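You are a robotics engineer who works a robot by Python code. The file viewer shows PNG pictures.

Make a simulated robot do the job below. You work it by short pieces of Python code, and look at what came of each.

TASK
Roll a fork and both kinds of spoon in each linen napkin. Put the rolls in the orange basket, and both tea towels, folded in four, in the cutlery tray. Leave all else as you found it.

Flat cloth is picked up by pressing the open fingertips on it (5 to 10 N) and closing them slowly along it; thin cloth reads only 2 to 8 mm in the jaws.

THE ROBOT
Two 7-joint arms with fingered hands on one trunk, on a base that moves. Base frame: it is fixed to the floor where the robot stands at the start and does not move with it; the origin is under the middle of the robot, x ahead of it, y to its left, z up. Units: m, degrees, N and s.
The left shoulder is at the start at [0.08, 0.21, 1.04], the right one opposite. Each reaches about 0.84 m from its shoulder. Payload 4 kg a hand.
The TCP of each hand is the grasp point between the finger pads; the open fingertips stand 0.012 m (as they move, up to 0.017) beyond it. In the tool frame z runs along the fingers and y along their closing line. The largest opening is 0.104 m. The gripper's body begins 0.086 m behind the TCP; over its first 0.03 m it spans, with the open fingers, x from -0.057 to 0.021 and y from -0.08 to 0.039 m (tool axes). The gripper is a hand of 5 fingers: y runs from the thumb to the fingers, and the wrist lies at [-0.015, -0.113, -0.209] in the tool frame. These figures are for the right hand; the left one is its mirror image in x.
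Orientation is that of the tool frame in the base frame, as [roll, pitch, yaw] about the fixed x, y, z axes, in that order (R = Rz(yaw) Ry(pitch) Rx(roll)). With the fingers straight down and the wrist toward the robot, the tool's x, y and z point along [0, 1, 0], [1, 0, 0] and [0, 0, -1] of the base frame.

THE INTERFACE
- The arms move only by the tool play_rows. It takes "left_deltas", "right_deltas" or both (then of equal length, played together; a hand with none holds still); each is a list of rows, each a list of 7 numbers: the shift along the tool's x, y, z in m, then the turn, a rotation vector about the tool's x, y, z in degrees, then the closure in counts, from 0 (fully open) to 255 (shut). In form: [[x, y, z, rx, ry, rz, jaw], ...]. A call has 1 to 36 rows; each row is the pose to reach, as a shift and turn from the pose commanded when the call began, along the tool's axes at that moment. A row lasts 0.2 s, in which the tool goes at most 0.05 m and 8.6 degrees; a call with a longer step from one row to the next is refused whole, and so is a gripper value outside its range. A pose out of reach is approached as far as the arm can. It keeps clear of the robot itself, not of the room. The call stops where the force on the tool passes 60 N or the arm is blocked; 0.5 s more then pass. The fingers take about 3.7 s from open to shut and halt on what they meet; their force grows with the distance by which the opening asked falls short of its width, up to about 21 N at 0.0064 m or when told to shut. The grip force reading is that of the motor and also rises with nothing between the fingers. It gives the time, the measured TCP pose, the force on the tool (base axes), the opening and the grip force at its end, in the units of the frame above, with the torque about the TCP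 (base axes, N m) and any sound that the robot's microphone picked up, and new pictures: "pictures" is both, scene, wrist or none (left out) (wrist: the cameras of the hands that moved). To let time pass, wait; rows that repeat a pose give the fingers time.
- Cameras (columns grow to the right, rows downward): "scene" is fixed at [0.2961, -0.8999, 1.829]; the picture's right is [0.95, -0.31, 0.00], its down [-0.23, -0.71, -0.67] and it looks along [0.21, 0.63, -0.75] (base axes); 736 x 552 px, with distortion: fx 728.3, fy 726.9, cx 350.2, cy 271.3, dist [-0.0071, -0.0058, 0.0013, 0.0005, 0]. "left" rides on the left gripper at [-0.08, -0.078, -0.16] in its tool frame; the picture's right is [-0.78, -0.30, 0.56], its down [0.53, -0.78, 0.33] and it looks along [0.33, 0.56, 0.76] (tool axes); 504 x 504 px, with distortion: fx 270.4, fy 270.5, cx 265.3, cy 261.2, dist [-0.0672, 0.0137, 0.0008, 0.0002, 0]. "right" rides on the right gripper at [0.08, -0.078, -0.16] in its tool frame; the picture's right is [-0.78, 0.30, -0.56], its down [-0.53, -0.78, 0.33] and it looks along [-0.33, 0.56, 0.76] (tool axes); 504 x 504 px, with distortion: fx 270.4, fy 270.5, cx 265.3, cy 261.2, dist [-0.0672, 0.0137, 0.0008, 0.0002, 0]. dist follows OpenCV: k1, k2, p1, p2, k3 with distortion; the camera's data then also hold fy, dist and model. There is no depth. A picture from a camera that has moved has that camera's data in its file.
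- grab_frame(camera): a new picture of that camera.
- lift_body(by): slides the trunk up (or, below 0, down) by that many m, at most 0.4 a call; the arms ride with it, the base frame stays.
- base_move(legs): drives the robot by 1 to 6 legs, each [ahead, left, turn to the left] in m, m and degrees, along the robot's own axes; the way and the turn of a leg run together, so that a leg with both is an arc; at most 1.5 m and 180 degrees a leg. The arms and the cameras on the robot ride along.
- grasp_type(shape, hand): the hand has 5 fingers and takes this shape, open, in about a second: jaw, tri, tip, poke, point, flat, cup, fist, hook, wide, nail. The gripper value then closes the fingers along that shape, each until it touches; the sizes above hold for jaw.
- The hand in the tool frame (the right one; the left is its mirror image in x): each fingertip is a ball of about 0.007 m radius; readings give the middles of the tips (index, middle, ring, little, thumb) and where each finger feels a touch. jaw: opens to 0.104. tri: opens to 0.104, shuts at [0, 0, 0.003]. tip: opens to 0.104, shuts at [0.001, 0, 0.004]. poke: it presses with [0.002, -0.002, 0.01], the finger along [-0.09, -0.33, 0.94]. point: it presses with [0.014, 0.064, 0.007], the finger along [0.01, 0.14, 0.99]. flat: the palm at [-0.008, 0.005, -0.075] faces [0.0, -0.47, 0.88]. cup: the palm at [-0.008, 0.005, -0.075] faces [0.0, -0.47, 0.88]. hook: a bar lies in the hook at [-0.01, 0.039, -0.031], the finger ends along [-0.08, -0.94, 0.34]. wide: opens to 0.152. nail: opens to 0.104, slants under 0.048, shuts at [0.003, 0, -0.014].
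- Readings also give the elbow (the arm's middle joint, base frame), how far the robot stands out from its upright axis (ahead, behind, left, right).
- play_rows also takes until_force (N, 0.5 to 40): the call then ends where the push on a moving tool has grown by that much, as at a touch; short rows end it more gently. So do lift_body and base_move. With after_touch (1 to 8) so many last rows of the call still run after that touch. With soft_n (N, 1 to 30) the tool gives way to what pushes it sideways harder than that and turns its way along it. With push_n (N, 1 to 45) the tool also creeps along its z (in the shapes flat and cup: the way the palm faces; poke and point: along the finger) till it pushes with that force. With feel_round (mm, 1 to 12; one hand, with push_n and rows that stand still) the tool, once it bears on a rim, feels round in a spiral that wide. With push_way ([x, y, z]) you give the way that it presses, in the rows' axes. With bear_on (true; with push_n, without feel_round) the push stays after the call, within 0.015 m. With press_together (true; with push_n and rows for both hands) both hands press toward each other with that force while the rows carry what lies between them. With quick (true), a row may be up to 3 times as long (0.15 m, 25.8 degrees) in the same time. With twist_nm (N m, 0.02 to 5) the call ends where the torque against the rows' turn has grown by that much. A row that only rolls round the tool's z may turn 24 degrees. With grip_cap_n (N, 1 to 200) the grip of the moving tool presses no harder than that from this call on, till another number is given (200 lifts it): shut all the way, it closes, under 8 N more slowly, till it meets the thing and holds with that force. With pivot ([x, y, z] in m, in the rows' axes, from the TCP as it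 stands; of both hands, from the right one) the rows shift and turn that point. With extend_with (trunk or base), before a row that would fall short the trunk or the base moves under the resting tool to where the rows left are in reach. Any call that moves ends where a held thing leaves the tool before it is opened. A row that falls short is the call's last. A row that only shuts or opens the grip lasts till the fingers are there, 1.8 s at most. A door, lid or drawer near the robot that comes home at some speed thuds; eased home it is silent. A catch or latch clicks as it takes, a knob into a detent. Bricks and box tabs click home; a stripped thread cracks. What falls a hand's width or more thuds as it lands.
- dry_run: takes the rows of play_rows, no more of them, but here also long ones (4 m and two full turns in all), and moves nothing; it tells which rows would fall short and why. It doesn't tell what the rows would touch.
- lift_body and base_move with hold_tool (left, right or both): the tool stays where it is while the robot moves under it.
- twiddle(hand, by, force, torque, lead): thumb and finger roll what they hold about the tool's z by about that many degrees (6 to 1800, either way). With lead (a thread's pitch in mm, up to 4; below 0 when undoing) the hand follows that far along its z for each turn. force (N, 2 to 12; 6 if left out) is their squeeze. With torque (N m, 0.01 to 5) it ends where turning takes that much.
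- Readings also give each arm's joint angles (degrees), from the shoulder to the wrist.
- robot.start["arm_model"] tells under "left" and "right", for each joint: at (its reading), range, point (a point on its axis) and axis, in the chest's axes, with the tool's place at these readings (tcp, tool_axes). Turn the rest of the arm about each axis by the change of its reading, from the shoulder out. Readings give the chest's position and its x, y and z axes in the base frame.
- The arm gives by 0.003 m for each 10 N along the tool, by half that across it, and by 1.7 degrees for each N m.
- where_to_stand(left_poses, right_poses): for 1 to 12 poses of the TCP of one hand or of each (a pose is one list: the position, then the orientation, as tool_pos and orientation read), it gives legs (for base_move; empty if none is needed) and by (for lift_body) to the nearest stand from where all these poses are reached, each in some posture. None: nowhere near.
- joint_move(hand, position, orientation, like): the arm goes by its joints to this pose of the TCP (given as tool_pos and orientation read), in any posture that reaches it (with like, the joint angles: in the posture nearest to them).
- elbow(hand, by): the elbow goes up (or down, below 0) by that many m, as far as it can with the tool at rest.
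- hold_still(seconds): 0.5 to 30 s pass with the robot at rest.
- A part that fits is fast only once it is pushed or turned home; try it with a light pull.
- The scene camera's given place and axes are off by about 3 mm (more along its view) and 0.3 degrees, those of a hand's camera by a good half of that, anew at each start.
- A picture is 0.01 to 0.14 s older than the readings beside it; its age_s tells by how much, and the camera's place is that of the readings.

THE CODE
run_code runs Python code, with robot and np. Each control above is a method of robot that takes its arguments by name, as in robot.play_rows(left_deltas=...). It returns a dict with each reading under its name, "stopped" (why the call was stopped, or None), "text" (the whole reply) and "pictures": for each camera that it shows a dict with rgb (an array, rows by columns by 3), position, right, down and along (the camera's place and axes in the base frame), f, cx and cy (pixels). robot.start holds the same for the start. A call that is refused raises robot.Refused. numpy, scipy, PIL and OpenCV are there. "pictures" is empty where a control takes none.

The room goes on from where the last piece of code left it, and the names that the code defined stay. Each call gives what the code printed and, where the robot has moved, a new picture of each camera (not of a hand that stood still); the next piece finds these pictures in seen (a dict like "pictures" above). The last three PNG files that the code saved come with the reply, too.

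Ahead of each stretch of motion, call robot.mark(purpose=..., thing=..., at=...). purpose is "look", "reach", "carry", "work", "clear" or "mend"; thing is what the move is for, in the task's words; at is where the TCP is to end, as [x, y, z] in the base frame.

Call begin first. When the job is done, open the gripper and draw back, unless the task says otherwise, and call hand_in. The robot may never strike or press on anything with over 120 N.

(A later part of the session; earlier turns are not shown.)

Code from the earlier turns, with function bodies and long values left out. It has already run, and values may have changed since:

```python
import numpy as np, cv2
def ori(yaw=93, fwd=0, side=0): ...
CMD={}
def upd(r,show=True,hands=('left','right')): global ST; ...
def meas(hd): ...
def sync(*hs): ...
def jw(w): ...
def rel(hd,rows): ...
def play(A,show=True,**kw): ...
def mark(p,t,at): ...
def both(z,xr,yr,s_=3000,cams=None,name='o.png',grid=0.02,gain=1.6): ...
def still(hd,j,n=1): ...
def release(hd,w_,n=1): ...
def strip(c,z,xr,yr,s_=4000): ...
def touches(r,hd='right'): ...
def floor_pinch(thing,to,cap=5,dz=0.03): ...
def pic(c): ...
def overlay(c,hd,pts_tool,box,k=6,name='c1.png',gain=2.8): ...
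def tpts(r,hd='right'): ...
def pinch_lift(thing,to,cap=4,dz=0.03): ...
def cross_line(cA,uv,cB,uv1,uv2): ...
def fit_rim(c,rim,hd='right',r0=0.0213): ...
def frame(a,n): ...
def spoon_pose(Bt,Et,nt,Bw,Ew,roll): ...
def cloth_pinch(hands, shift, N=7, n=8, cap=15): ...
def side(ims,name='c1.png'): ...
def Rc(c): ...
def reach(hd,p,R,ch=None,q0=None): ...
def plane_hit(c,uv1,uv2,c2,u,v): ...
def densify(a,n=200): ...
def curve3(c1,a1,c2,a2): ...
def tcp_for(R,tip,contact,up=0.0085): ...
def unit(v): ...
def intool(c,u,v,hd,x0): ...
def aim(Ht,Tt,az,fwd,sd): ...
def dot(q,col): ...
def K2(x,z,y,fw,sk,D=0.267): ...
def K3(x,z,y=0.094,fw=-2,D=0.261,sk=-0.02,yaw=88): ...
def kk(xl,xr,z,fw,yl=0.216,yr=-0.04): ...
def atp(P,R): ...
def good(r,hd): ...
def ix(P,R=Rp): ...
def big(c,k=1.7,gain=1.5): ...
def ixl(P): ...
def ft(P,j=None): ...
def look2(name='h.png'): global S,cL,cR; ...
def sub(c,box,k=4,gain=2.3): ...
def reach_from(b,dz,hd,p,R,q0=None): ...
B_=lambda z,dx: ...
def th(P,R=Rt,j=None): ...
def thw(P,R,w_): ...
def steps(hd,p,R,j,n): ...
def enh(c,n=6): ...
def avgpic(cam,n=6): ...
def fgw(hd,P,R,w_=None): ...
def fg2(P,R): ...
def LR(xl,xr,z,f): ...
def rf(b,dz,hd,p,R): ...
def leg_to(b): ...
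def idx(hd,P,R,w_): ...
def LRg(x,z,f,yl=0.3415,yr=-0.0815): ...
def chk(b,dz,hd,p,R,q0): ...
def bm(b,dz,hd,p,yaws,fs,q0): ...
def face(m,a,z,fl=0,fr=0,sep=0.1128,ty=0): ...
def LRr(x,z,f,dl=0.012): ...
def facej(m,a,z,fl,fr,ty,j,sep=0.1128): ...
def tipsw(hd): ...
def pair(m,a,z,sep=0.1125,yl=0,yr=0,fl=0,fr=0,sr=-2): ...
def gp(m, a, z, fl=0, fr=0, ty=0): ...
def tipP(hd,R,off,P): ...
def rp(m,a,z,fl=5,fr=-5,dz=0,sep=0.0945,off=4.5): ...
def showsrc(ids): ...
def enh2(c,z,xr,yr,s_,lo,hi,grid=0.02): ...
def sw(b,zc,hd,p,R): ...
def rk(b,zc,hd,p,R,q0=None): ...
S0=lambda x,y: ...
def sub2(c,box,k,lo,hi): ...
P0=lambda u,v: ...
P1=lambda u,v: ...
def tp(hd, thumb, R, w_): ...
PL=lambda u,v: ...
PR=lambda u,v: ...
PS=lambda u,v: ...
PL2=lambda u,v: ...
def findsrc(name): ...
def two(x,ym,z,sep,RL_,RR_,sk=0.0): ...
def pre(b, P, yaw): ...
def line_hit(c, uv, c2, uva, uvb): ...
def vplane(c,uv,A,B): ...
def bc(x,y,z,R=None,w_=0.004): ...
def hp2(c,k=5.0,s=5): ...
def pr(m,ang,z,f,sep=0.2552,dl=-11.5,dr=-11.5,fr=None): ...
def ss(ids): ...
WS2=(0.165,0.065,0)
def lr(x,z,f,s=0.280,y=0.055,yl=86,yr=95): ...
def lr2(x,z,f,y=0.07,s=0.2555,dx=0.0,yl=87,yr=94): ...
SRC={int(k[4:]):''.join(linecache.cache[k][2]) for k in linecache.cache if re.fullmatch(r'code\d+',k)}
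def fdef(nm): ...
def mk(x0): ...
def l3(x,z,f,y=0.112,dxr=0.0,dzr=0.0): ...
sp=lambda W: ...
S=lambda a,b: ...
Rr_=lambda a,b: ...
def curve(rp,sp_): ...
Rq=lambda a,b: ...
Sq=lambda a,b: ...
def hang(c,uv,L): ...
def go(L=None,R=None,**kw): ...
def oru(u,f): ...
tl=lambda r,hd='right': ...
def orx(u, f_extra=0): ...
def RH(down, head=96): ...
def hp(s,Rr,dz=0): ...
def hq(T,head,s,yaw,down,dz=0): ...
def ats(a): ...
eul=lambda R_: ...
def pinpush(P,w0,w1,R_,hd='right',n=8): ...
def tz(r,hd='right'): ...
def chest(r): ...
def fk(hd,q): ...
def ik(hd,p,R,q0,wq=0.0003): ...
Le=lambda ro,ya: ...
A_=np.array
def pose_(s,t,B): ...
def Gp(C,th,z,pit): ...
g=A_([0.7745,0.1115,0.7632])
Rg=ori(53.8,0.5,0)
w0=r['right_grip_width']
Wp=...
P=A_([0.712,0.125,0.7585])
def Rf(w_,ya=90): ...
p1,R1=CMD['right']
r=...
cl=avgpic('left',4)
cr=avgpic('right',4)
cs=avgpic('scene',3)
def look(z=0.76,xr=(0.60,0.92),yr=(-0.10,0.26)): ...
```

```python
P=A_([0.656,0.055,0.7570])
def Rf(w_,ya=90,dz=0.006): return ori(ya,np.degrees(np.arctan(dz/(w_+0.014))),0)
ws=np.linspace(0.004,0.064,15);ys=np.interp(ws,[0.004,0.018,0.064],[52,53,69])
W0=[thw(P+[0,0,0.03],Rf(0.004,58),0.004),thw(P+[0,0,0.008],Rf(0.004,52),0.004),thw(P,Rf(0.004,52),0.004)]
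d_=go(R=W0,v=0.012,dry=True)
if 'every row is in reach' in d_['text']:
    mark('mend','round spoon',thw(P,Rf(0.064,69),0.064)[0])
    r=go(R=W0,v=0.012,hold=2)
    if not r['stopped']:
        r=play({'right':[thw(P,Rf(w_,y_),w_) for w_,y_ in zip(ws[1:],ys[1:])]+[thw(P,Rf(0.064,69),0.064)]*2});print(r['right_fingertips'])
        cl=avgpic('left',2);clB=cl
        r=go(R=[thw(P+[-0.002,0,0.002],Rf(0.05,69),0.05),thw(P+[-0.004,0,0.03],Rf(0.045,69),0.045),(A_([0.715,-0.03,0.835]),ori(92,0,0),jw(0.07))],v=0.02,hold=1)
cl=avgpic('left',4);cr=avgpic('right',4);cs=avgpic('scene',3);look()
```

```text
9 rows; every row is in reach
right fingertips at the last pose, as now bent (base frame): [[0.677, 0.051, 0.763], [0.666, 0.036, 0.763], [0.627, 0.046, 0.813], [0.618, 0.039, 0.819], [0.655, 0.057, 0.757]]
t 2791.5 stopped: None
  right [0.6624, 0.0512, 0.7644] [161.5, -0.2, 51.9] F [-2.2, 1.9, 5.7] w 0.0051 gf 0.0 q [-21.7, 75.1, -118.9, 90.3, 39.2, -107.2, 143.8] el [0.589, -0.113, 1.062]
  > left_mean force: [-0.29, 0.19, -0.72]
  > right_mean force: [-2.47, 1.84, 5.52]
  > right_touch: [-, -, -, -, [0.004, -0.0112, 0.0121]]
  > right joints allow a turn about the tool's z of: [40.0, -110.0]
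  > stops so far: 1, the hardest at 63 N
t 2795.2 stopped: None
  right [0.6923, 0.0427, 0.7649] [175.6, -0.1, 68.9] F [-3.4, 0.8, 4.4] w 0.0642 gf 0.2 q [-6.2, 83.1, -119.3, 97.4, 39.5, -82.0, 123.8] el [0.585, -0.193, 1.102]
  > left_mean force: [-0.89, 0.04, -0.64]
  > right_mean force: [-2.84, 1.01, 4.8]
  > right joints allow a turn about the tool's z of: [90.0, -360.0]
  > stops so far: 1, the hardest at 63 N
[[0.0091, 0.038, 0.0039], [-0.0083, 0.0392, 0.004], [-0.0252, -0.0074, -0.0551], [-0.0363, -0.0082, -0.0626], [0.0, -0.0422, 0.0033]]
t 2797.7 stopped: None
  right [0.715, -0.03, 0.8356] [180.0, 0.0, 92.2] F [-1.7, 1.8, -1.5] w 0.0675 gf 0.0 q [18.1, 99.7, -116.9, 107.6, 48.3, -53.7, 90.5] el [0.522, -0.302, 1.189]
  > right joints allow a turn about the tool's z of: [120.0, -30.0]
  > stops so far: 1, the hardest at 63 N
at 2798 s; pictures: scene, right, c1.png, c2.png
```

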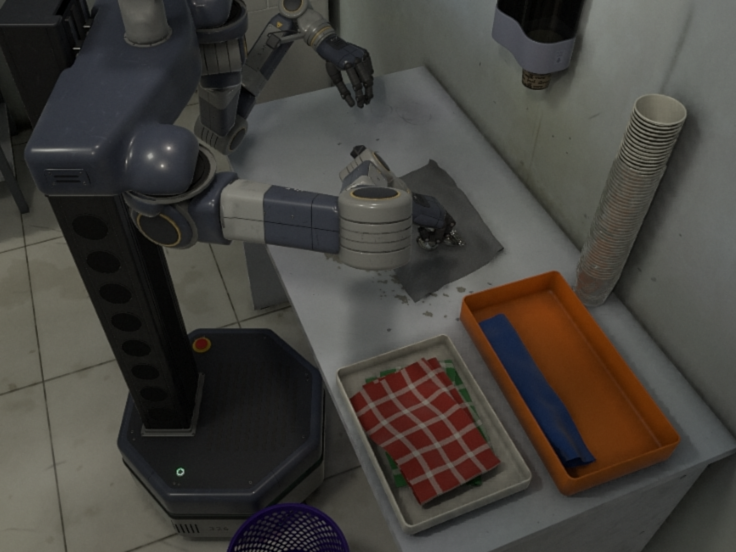

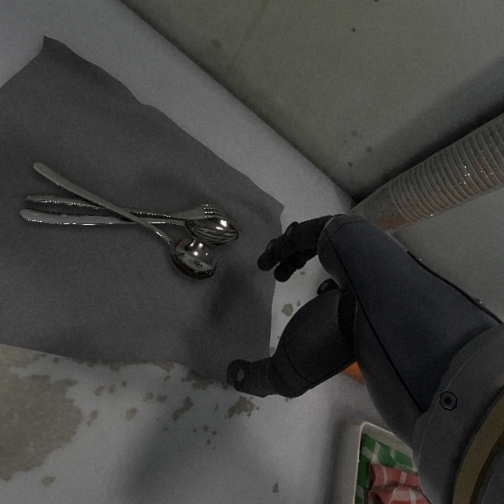

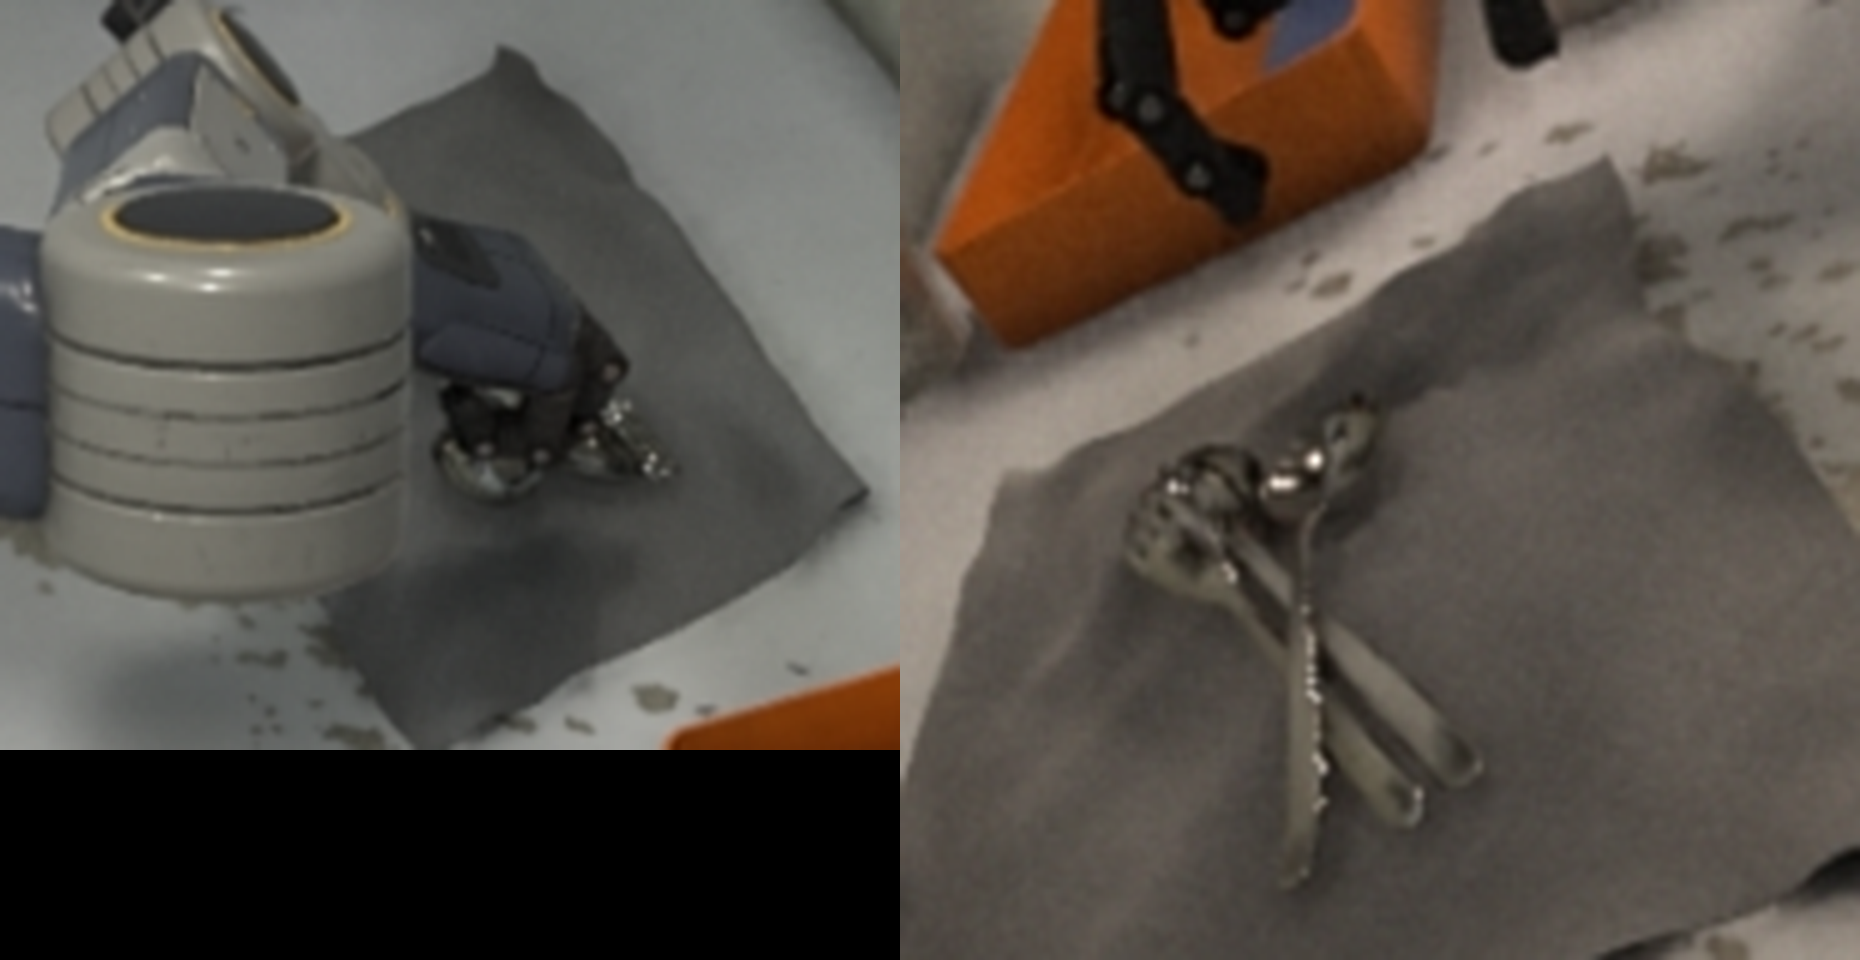

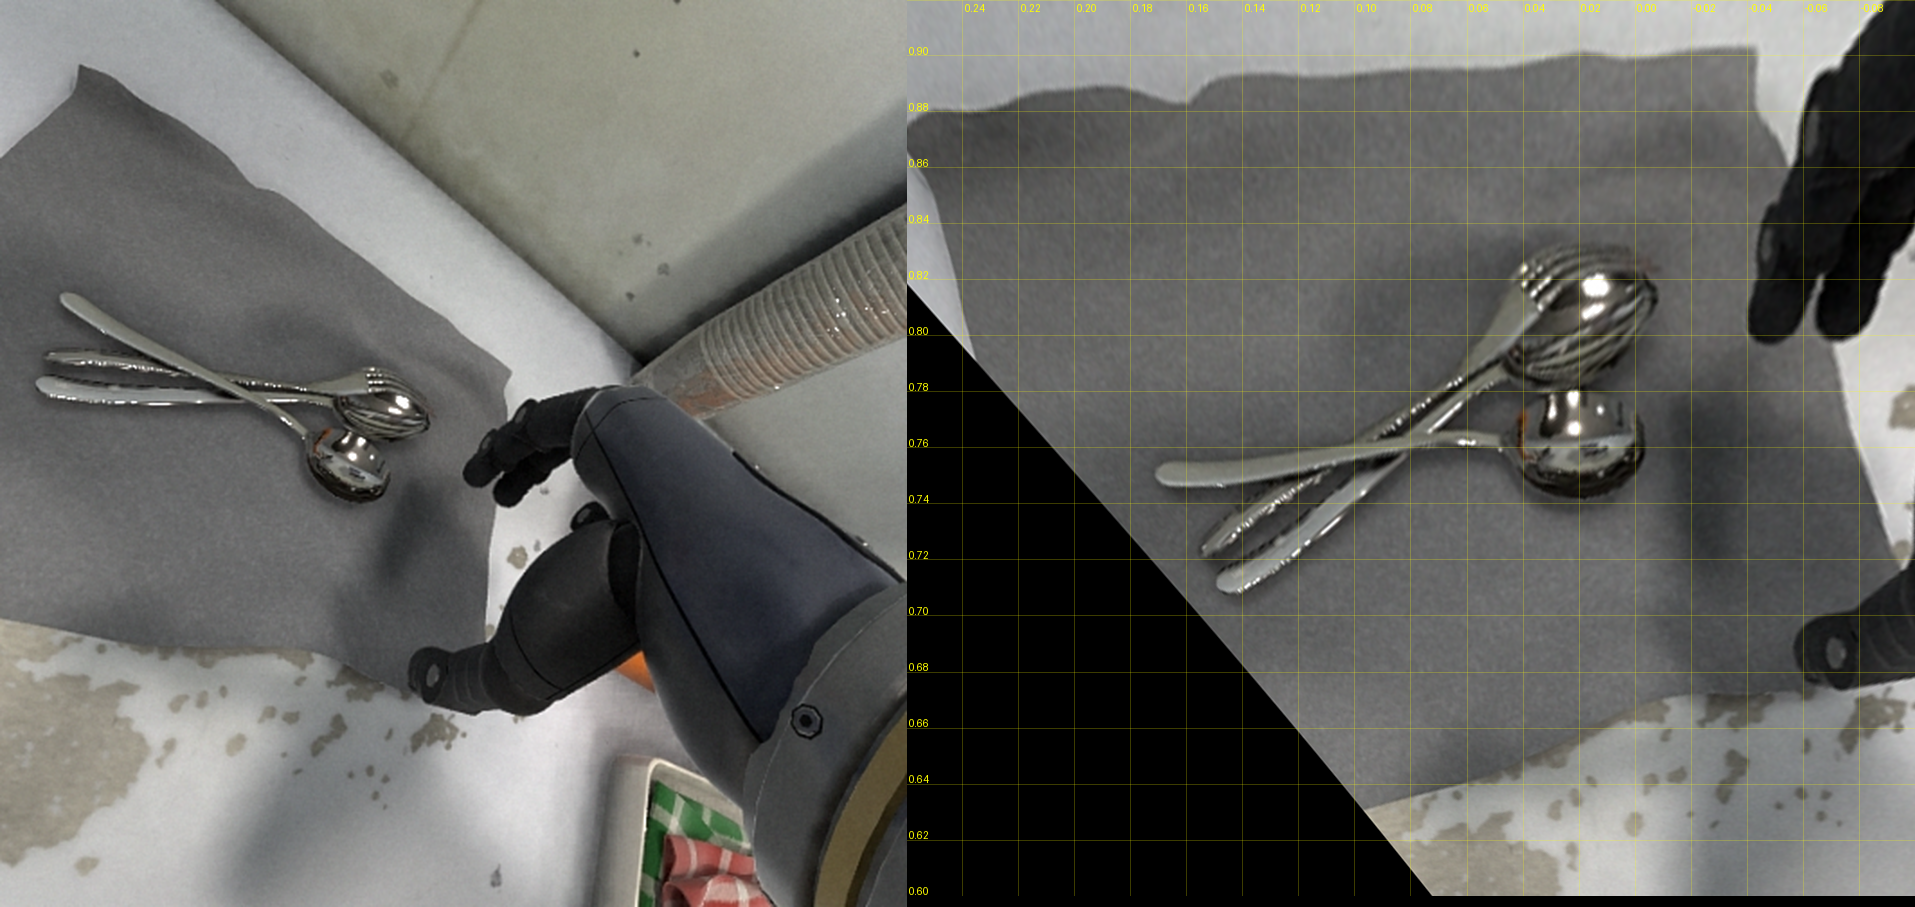

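```python
P=A_([0.7325,0.019,0.7580])
R_=lambda w_:Rf(w_,93,0.005)
mark('work','fork and spoons',thw(P,R_(0.05),0.05)[0])
r=go(R=[thw(P+[0,-0.004,0.035],R_(0.10),0.10),thw(P+[0,0,0.01],R_(0.10),0.10),thw(P,R_(0.10),0.10)],v=0.012,hold=1);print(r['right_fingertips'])
r=play({'right':[thw(P,R_(w_),w_) for w_ in np.linspace(0.10,0.05,14)[1:]]+[thw(P,R_(0.05),0.05)]*2},grip_cap_n=3.5);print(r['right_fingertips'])
wn=max(0.06,r['right_grip_width']+0.01)
r=go(R=[thw(P+[-0.003,0,0.003],R_(wn),wn),thw(P+[-0.003,0,0.035],R_(wn),wn),(A_([0.715,-0.04,0.85]),ori(96,0,0),jw(0.05))],v=0.02,hold=1)
cl=avgpic('left',4);cr=avgpic('right',4);cs=avgpic('scene',3);look()
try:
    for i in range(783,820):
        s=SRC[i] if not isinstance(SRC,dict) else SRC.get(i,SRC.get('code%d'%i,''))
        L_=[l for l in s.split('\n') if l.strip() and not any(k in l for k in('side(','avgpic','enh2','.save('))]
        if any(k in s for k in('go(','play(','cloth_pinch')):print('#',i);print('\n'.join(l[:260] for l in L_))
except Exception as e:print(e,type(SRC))
```

```text
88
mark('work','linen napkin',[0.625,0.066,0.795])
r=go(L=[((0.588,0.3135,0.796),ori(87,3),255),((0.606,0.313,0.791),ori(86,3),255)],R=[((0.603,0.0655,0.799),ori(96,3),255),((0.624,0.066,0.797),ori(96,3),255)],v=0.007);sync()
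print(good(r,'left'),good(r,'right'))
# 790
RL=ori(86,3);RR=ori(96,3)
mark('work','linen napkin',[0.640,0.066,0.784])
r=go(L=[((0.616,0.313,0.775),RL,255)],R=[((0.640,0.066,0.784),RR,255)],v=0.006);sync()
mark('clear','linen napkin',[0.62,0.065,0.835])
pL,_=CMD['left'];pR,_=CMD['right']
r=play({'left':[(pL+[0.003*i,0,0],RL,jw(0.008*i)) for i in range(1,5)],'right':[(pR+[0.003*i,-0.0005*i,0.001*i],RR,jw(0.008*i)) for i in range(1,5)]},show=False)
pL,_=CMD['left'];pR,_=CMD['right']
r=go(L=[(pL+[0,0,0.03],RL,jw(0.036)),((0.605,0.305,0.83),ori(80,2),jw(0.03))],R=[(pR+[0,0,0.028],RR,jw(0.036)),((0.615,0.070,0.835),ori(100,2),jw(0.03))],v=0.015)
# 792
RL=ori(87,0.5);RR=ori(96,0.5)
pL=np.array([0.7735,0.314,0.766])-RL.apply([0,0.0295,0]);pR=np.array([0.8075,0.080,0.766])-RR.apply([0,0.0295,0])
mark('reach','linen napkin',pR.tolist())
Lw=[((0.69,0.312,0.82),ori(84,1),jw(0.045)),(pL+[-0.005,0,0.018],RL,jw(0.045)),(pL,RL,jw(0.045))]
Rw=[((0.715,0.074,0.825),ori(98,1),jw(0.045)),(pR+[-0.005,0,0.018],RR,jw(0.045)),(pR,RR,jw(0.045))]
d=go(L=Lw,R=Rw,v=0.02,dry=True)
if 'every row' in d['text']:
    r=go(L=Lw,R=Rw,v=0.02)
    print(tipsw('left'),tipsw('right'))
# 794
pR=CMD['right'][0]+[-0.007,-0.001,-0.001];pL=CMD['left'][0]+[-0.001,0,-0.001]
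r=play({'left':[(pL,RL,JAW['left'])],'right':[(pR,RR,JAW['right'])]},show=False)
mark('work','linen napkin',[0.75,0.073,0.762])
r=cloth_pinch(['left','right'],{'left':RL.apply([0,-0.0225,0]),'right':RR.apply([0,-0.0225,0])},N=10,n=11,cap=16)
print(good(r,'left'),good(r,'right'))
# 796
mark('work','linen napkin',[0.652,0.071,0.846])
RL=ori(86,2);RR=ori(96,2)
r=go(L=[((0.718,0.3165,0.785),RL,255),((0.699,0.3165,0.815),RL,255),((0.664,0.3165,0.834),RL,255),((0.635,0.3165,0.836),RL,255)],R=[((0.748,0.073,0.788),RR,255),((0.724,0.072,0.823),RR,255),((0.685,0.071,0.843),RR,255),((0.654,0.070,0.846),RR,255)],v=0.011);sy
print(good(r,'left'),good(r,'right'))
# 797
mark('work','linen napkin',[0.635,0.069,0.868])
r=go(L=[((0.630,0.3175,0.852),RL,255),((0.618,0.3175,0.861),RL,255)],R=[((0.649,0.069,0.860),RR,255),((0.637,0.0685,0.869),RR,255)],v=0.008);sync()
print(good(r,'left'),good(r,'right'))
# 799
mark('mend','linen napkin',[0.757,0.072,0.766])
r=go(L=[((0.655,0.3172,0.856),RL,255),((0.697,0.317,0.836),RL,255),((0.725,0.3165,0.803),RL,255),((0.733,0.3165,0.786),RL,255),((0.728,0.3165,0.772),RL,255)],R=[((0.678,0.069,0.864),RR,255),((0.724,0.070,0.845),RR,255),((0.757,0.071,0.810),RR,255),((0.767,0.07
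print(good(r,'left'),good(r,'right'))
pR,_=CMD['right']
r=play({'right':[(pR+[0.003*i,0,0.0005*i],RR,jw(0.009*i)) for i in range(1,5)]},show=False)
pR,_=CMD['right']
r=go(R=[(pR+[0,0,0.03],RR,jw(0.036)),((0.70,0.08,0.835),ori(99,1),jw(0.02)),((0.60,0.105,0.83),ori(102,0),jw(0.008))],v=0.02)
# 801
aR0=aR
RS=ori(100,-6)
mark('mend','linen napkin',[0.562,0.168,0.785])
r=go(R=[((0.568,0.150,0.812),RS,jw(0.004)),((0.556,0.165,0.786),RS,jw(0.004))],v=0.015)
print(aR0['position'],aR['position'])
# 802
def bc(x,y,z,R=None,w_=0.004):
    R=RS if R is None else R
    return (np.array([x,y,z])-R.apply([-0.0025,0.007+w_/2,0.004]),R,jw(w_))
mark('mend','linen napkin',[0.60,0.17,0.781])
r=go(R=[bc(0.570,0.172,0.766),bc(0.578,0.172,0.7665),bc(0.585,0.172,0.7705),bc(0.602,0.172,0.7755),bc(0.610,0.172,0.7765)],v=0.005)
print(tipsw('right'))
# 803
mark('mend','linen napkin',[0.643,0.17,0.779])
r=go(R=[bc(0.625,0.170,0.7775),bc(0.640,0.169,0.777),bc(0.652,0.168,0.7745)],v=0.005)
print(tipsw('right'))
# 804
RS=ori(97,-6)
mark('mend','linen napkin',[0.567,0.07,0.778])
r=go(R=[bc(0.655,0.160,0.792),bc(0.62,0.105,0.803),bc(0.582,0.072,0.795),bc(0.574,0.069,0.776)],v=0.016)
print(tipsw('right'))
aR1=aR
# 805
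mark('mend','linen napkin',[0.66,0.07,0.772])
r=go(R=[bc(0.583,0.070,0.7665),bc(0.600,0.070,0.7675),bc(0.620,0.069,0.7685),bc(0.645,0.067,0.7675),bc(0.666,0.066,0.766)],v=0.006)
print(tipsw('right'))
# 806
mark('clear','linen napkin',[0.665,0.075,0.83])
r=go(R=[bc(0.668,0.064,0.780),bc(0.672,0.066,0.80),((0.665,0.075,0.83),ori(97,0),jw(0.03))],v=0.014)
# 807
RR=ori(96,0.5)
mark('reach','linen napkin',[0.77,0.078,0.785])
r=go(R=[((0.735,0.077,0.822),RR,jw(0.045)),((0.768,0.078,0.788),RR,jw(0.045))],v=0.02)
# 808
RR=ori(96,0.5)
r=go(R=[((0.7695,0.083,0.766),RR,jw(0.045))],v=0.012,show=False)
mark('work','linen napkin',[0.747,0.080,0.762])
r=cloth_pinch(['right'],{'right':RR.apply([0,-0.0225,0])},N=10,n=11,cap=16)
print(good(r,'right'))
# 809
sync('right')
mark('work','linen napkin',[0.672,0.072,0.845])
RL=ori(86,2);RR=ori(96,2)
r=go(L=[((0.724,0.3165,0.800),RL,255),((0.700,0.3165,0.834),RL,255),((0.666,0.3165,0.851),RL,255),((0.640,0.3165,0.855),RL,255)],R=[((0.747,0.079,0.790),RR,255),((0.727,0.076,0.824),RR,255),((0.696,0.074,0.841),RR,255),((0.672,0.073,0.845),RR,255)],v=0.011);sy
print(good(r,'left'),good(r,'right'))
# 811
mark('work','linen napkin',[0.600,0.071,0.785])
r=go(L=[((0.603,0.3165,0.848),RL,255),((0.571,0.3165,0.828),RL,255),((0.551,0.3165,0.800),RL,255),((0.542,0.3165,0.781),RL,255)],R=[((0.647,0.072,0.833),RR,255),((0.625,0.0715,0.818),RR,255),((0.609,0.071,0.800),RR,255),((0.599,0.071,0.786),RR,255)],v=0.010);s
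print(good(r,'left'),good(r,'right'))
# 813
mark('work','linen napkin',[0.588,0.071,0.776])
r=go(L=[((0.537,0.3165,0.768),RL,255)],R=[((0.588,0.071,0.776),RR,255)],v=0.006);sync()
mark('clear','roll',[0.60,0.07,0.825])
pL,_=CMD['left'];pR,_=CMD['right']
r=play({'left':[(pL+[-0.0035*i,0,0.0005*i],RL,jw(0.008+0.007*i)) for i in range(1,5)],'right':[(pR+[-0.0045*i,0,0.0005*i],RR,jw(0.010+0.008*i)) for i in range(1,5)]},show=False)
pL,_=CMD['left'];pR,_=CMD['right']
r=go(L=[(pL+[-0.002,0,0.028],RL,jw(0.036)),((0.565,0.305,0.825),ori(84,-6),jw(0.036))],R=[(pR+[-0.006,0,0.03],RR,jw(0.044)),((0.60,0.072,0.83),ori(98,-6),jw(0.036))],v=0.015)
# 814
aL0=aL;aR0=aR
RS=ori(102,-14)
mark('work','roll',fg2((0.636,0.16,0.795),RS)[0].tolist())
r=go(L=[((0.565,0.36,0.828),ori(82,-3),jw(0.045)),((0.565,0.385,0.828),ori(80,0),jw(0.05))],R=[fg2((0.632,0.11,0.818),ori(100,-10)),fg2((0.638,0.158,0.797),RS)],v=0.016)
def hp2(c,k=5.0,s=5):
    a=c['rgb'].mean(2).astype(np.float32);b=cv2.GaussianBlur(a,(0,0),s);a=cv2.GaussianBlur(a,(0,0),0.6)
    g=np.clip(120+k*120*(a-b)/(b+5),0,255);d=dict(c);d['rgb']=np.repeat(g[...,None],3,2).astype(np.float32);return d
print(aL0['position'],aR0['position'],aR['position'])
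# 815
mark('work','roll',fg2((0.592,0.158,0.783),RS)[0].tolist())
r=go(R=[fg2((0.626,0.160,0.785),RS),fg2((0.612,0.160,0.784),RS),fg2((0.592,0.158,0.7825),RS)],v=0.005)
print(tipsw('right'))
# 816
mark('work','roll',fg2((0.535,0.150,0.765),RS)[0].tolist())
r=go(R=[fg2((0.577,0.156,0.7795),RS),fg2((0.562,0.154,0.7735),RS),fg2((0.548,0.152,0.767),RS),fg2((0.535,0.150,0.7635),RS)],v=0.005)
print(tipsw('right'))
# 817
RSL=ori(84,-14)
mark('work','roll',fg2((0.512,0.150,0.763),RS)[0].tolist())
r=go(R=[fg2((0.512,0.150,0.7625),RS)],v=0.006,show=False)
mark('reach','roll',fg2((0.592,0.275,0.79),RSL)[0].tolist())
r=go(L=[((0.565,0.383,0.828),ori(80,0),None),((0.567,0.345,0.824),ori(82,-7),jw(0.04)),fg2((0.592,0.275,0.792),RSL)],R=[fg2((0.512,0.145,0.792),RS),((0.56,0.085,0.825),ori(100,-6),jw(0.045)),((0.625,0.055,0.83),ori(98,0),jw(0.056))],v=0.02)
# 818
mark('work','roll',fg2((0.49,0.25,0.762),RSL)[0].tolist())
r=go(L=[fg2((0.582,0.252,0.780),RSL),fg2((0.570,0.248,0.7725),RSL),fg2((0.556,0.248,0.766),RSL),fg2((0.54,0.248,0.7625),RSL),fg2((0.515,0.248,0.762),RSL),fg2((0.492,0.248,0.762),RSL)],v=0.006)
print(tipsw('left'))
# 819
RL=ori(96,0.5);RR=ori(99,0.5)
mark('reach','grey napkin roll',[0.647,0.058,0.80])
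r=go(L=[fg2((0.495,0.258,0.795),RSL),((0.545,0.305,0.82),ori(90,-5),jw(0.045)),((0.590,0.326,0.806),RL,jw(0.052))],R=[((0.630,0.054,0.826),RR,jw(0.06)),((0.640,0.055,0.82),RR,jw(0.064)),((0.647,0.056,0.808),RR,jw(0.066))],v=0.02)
at 2808 s; pictures: scene, right, c1.png, c2.png
```

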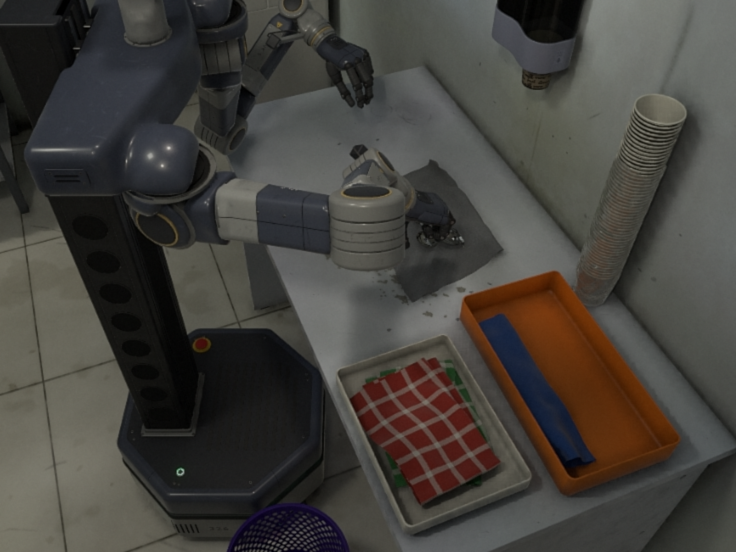

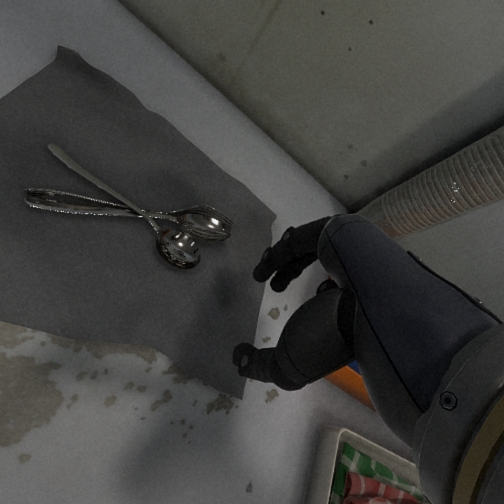

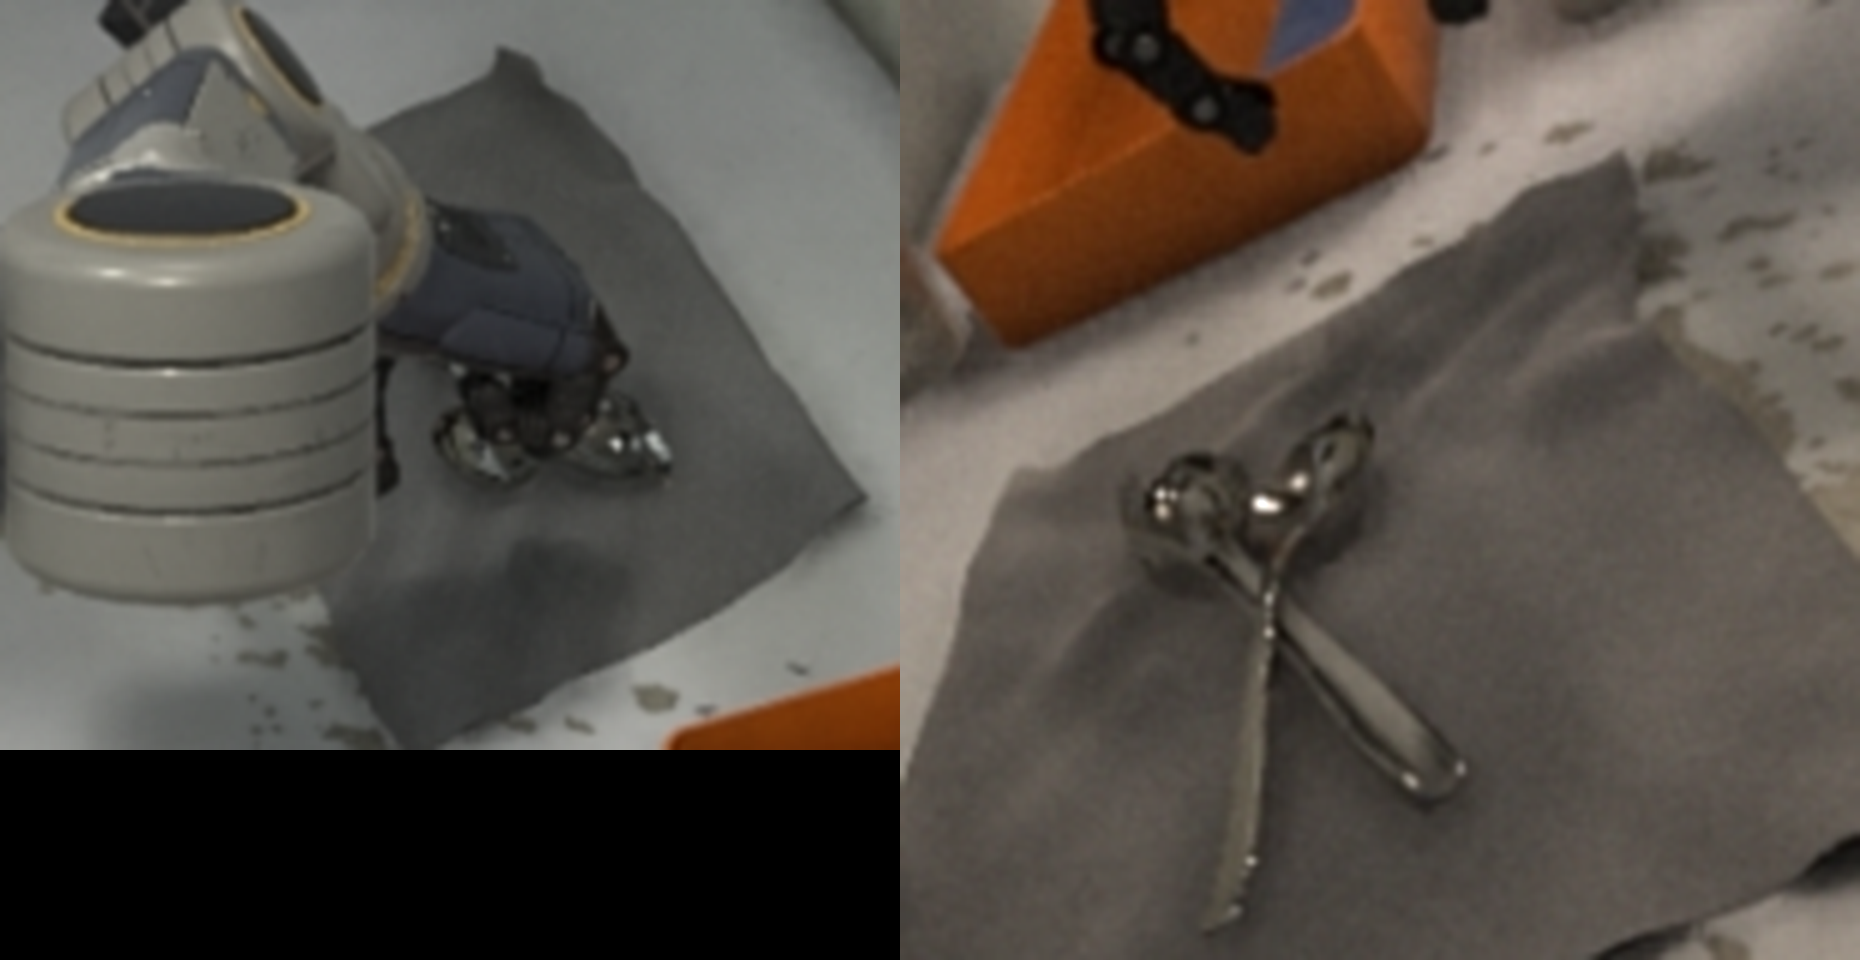

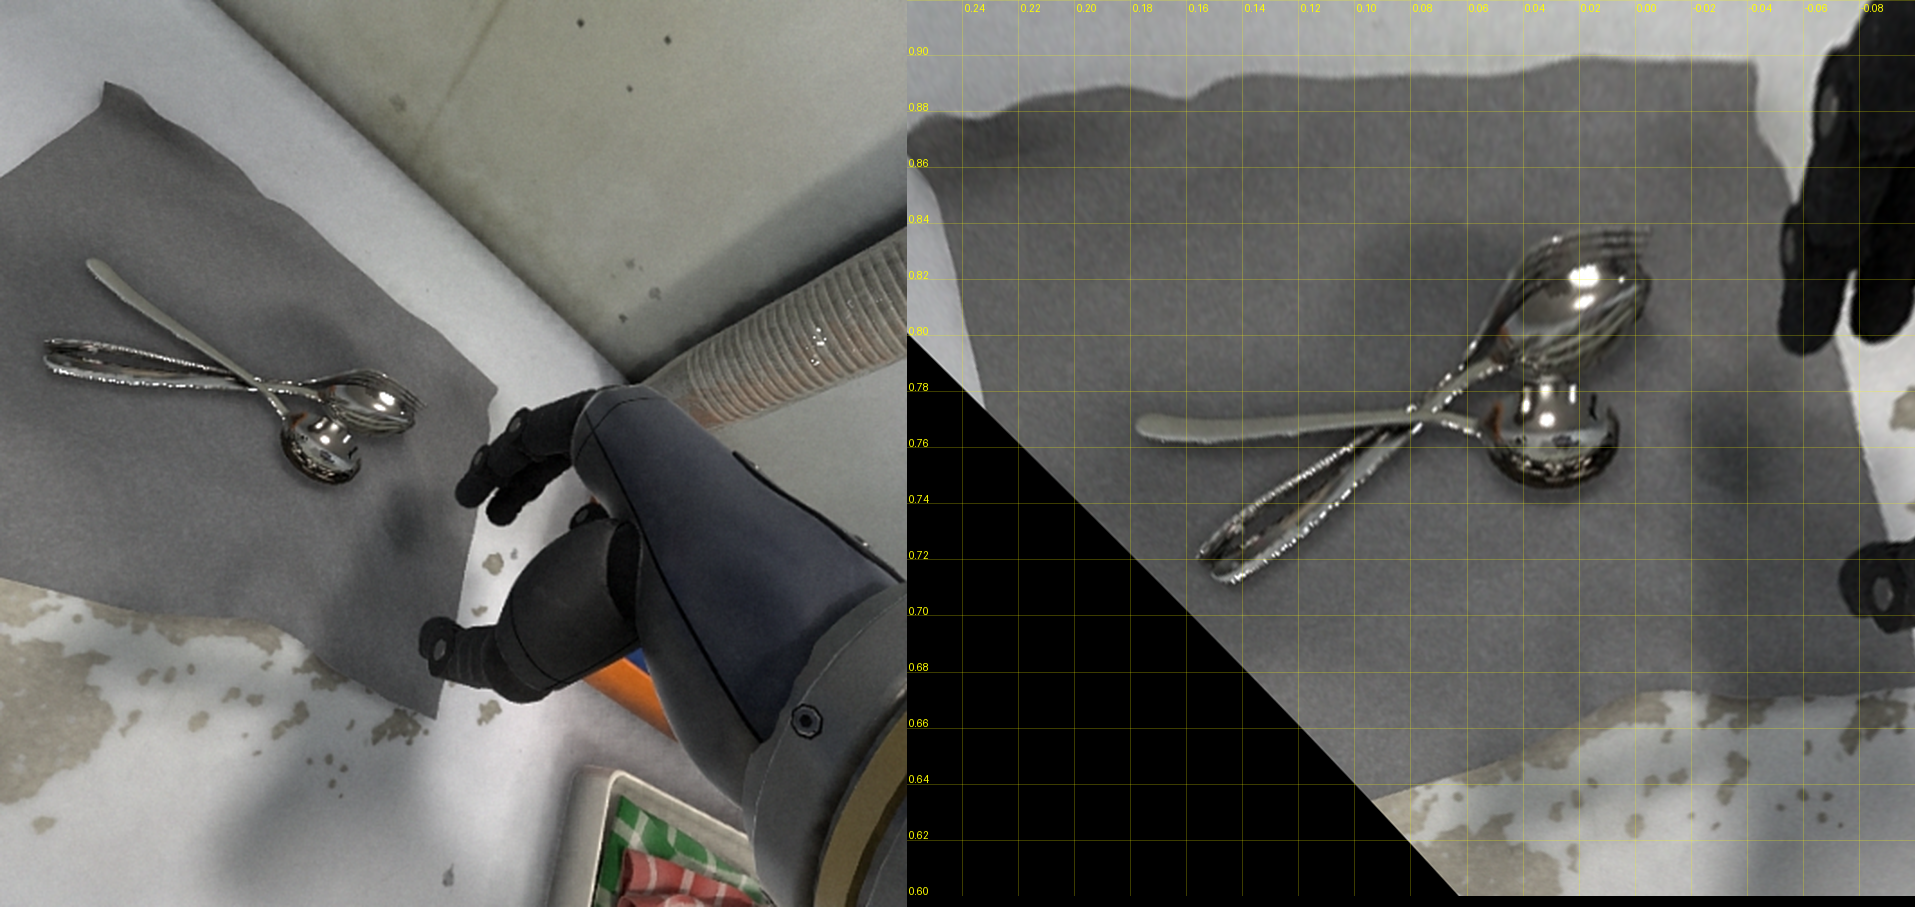

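```python
print('wn',wn)
RR=ori(106,0.5);RL=ori(98,0.5)
TR=A_([0.680,-0.057,0.763]);TL=A_([0.624,0.158,0.763])
mark('reach','linen napkin',thw(TR+[0,0,0.04],RR,0.045)[0])
r=robot.base_move(legs=[leg_to(WS2)]);upd(r,False);sync();print(r['stopped'])
r=go(R=[((0.68,-0.03,0.84),ori(108,0),jw(0.045)),thw(TR+[0,0,0.04],RR,0.045)],v=0.03)
try:
    r=robot.joint_move(hand='left',position=[0.60,0.25,0.87],orientation=eul(ori(90,0)),like=[45,55,-85,115,35,-55,55]);upd(r,True,('left',));sync('left')
    Lw=[thw(TL+[0,0,0.04],RL,0.045)]
    d_=go(L=Lw,v=0.025,dry=True)
    if 'every row' in d_['text']:r=go(L=Lw,v=0.025,hold=1)
except Exception as e:print('ERR',e)
def look2(z=0.755,xr=(0.56,0.94),yr=(-0.14,0.30),s_=2100,lo=15,hi=130):
    global cl,cr,cs
    cl=avgpic('left',5);cr=avgpic('right',5);cs=avgpic('scene',3)
    try:
        side([enh2(cl,z,xr,yr,s_,lo,hi+30),enh2(cr,z,xr,yr,s_,lo,hi-15)],'c1.png')
        side([big(cl,1.8,1.5),big(cr,1.8,1.8)],'c2.png')
    except Exception as e:print(e)
look2()
for i in range(784,790):
    try:
        s=SRC[i]
        print('#',i);print('\n'.join(l[:420] for l in s.split('\n') if any(k in l for k in('go(','cloth_pinch','ori('))))
    except Exception as e:print(e)
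```

```text
wn 0.1046
None
t 2812.2 stopped: None
  right [0.7081, -0.049, 0.8058] [179.7, 0.0, 106.2] F [-2.6, 1.3, -0.5] w 0.0449 gf 0.0 q [32.5, 97.9, -123.0, 94.4, 52.5, -35.1, 73.1] el [0.483, -0.317, 1.182]
  > right joints allow a turn about the tool's z of: [160.0, -20.0]
  > stops so far: 1, the hardest at 63 N
t 2817.5 stopped: None
  left [0.5993, 0.249, 0.8701] [-179.8, 0.0, 89.9] F [-0.2, -0.2, -0.9] w 0.0253 gf 0.0 q [61.5, 61.1, -87.9, 124.4, 35.5, -86.7, 54.8] el [0.353, 0.516, 0.983]
  > stops so far: 1, the hardest at 63 N
7 rows; every row is in reach
left fingertips at the last pose, as now bent (base frame): [[0.675, 0.157, 0.803], [0.673, 0.175, 0.803], [0.643, 0.187, 0.861], [0.64, 0.197, 0.868], [0.634, 0.16, 0.803]]
t 2820.2 stopped: None
  left [0.6547, 0.1636, 0.8068] [179.5, 0.0, 97.9] F [-0.4, -1.0, 0.3] w 0.042 gf 0.1 q [36.4, 54.6, -89.1, 105.2, 19.8, -87.7, 71.3] el [0.4299, 0.437, 0.956]
  > left joints allow a turn about the tool's z of: [220.0, -110.0]
  > stops so far: 1, the hardest at 63 N
# 784
RL=ori(92,2);RR=ori(96,2)
r=go(L=[(pTL[0]+[0,0.006,0.025],RL,jw(0.046)),pTL],R=[(pTR[0]+[0,0.002,0.025],RR,jw(0.046)),pTR],v=0.014)
# 785
r=cloth_pinch(['left','right'],{'left':RL.apply([0,0.023,0])*[1,1,0],'right':RR.apply([0,0.023,0])*[1,1,0]},N=10,n=11,cap=16)
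# 786
r=go(L=[(pL+[0.003,0,0.014],RL,255),((0.548,0.314,0.792),ori(90,3),255),((0.566,0.314,0.799),ori(88,3),255)],R=[(pR+[0.001,0,0.014],RR,255),((0.568,0.0655,0.791),ori(96,3),255),((0.582,0.065,0.799),ori(96,3),255)],v=0.008);sync()
# 787

# 788
r=go(L=[((0.588,0.3135,0.796),ori(87,3),255),((0.606,0.313,0.791),ori(86,3),255)],R=[((0.603,0.0655,0.799),ori(96,3),255),((0.624,0.066,0.797),ori(96,3),255)],v=0.007);sync()
# 789
at 2820 s; pictures: scene, right, left, c1.png, c2.png
```

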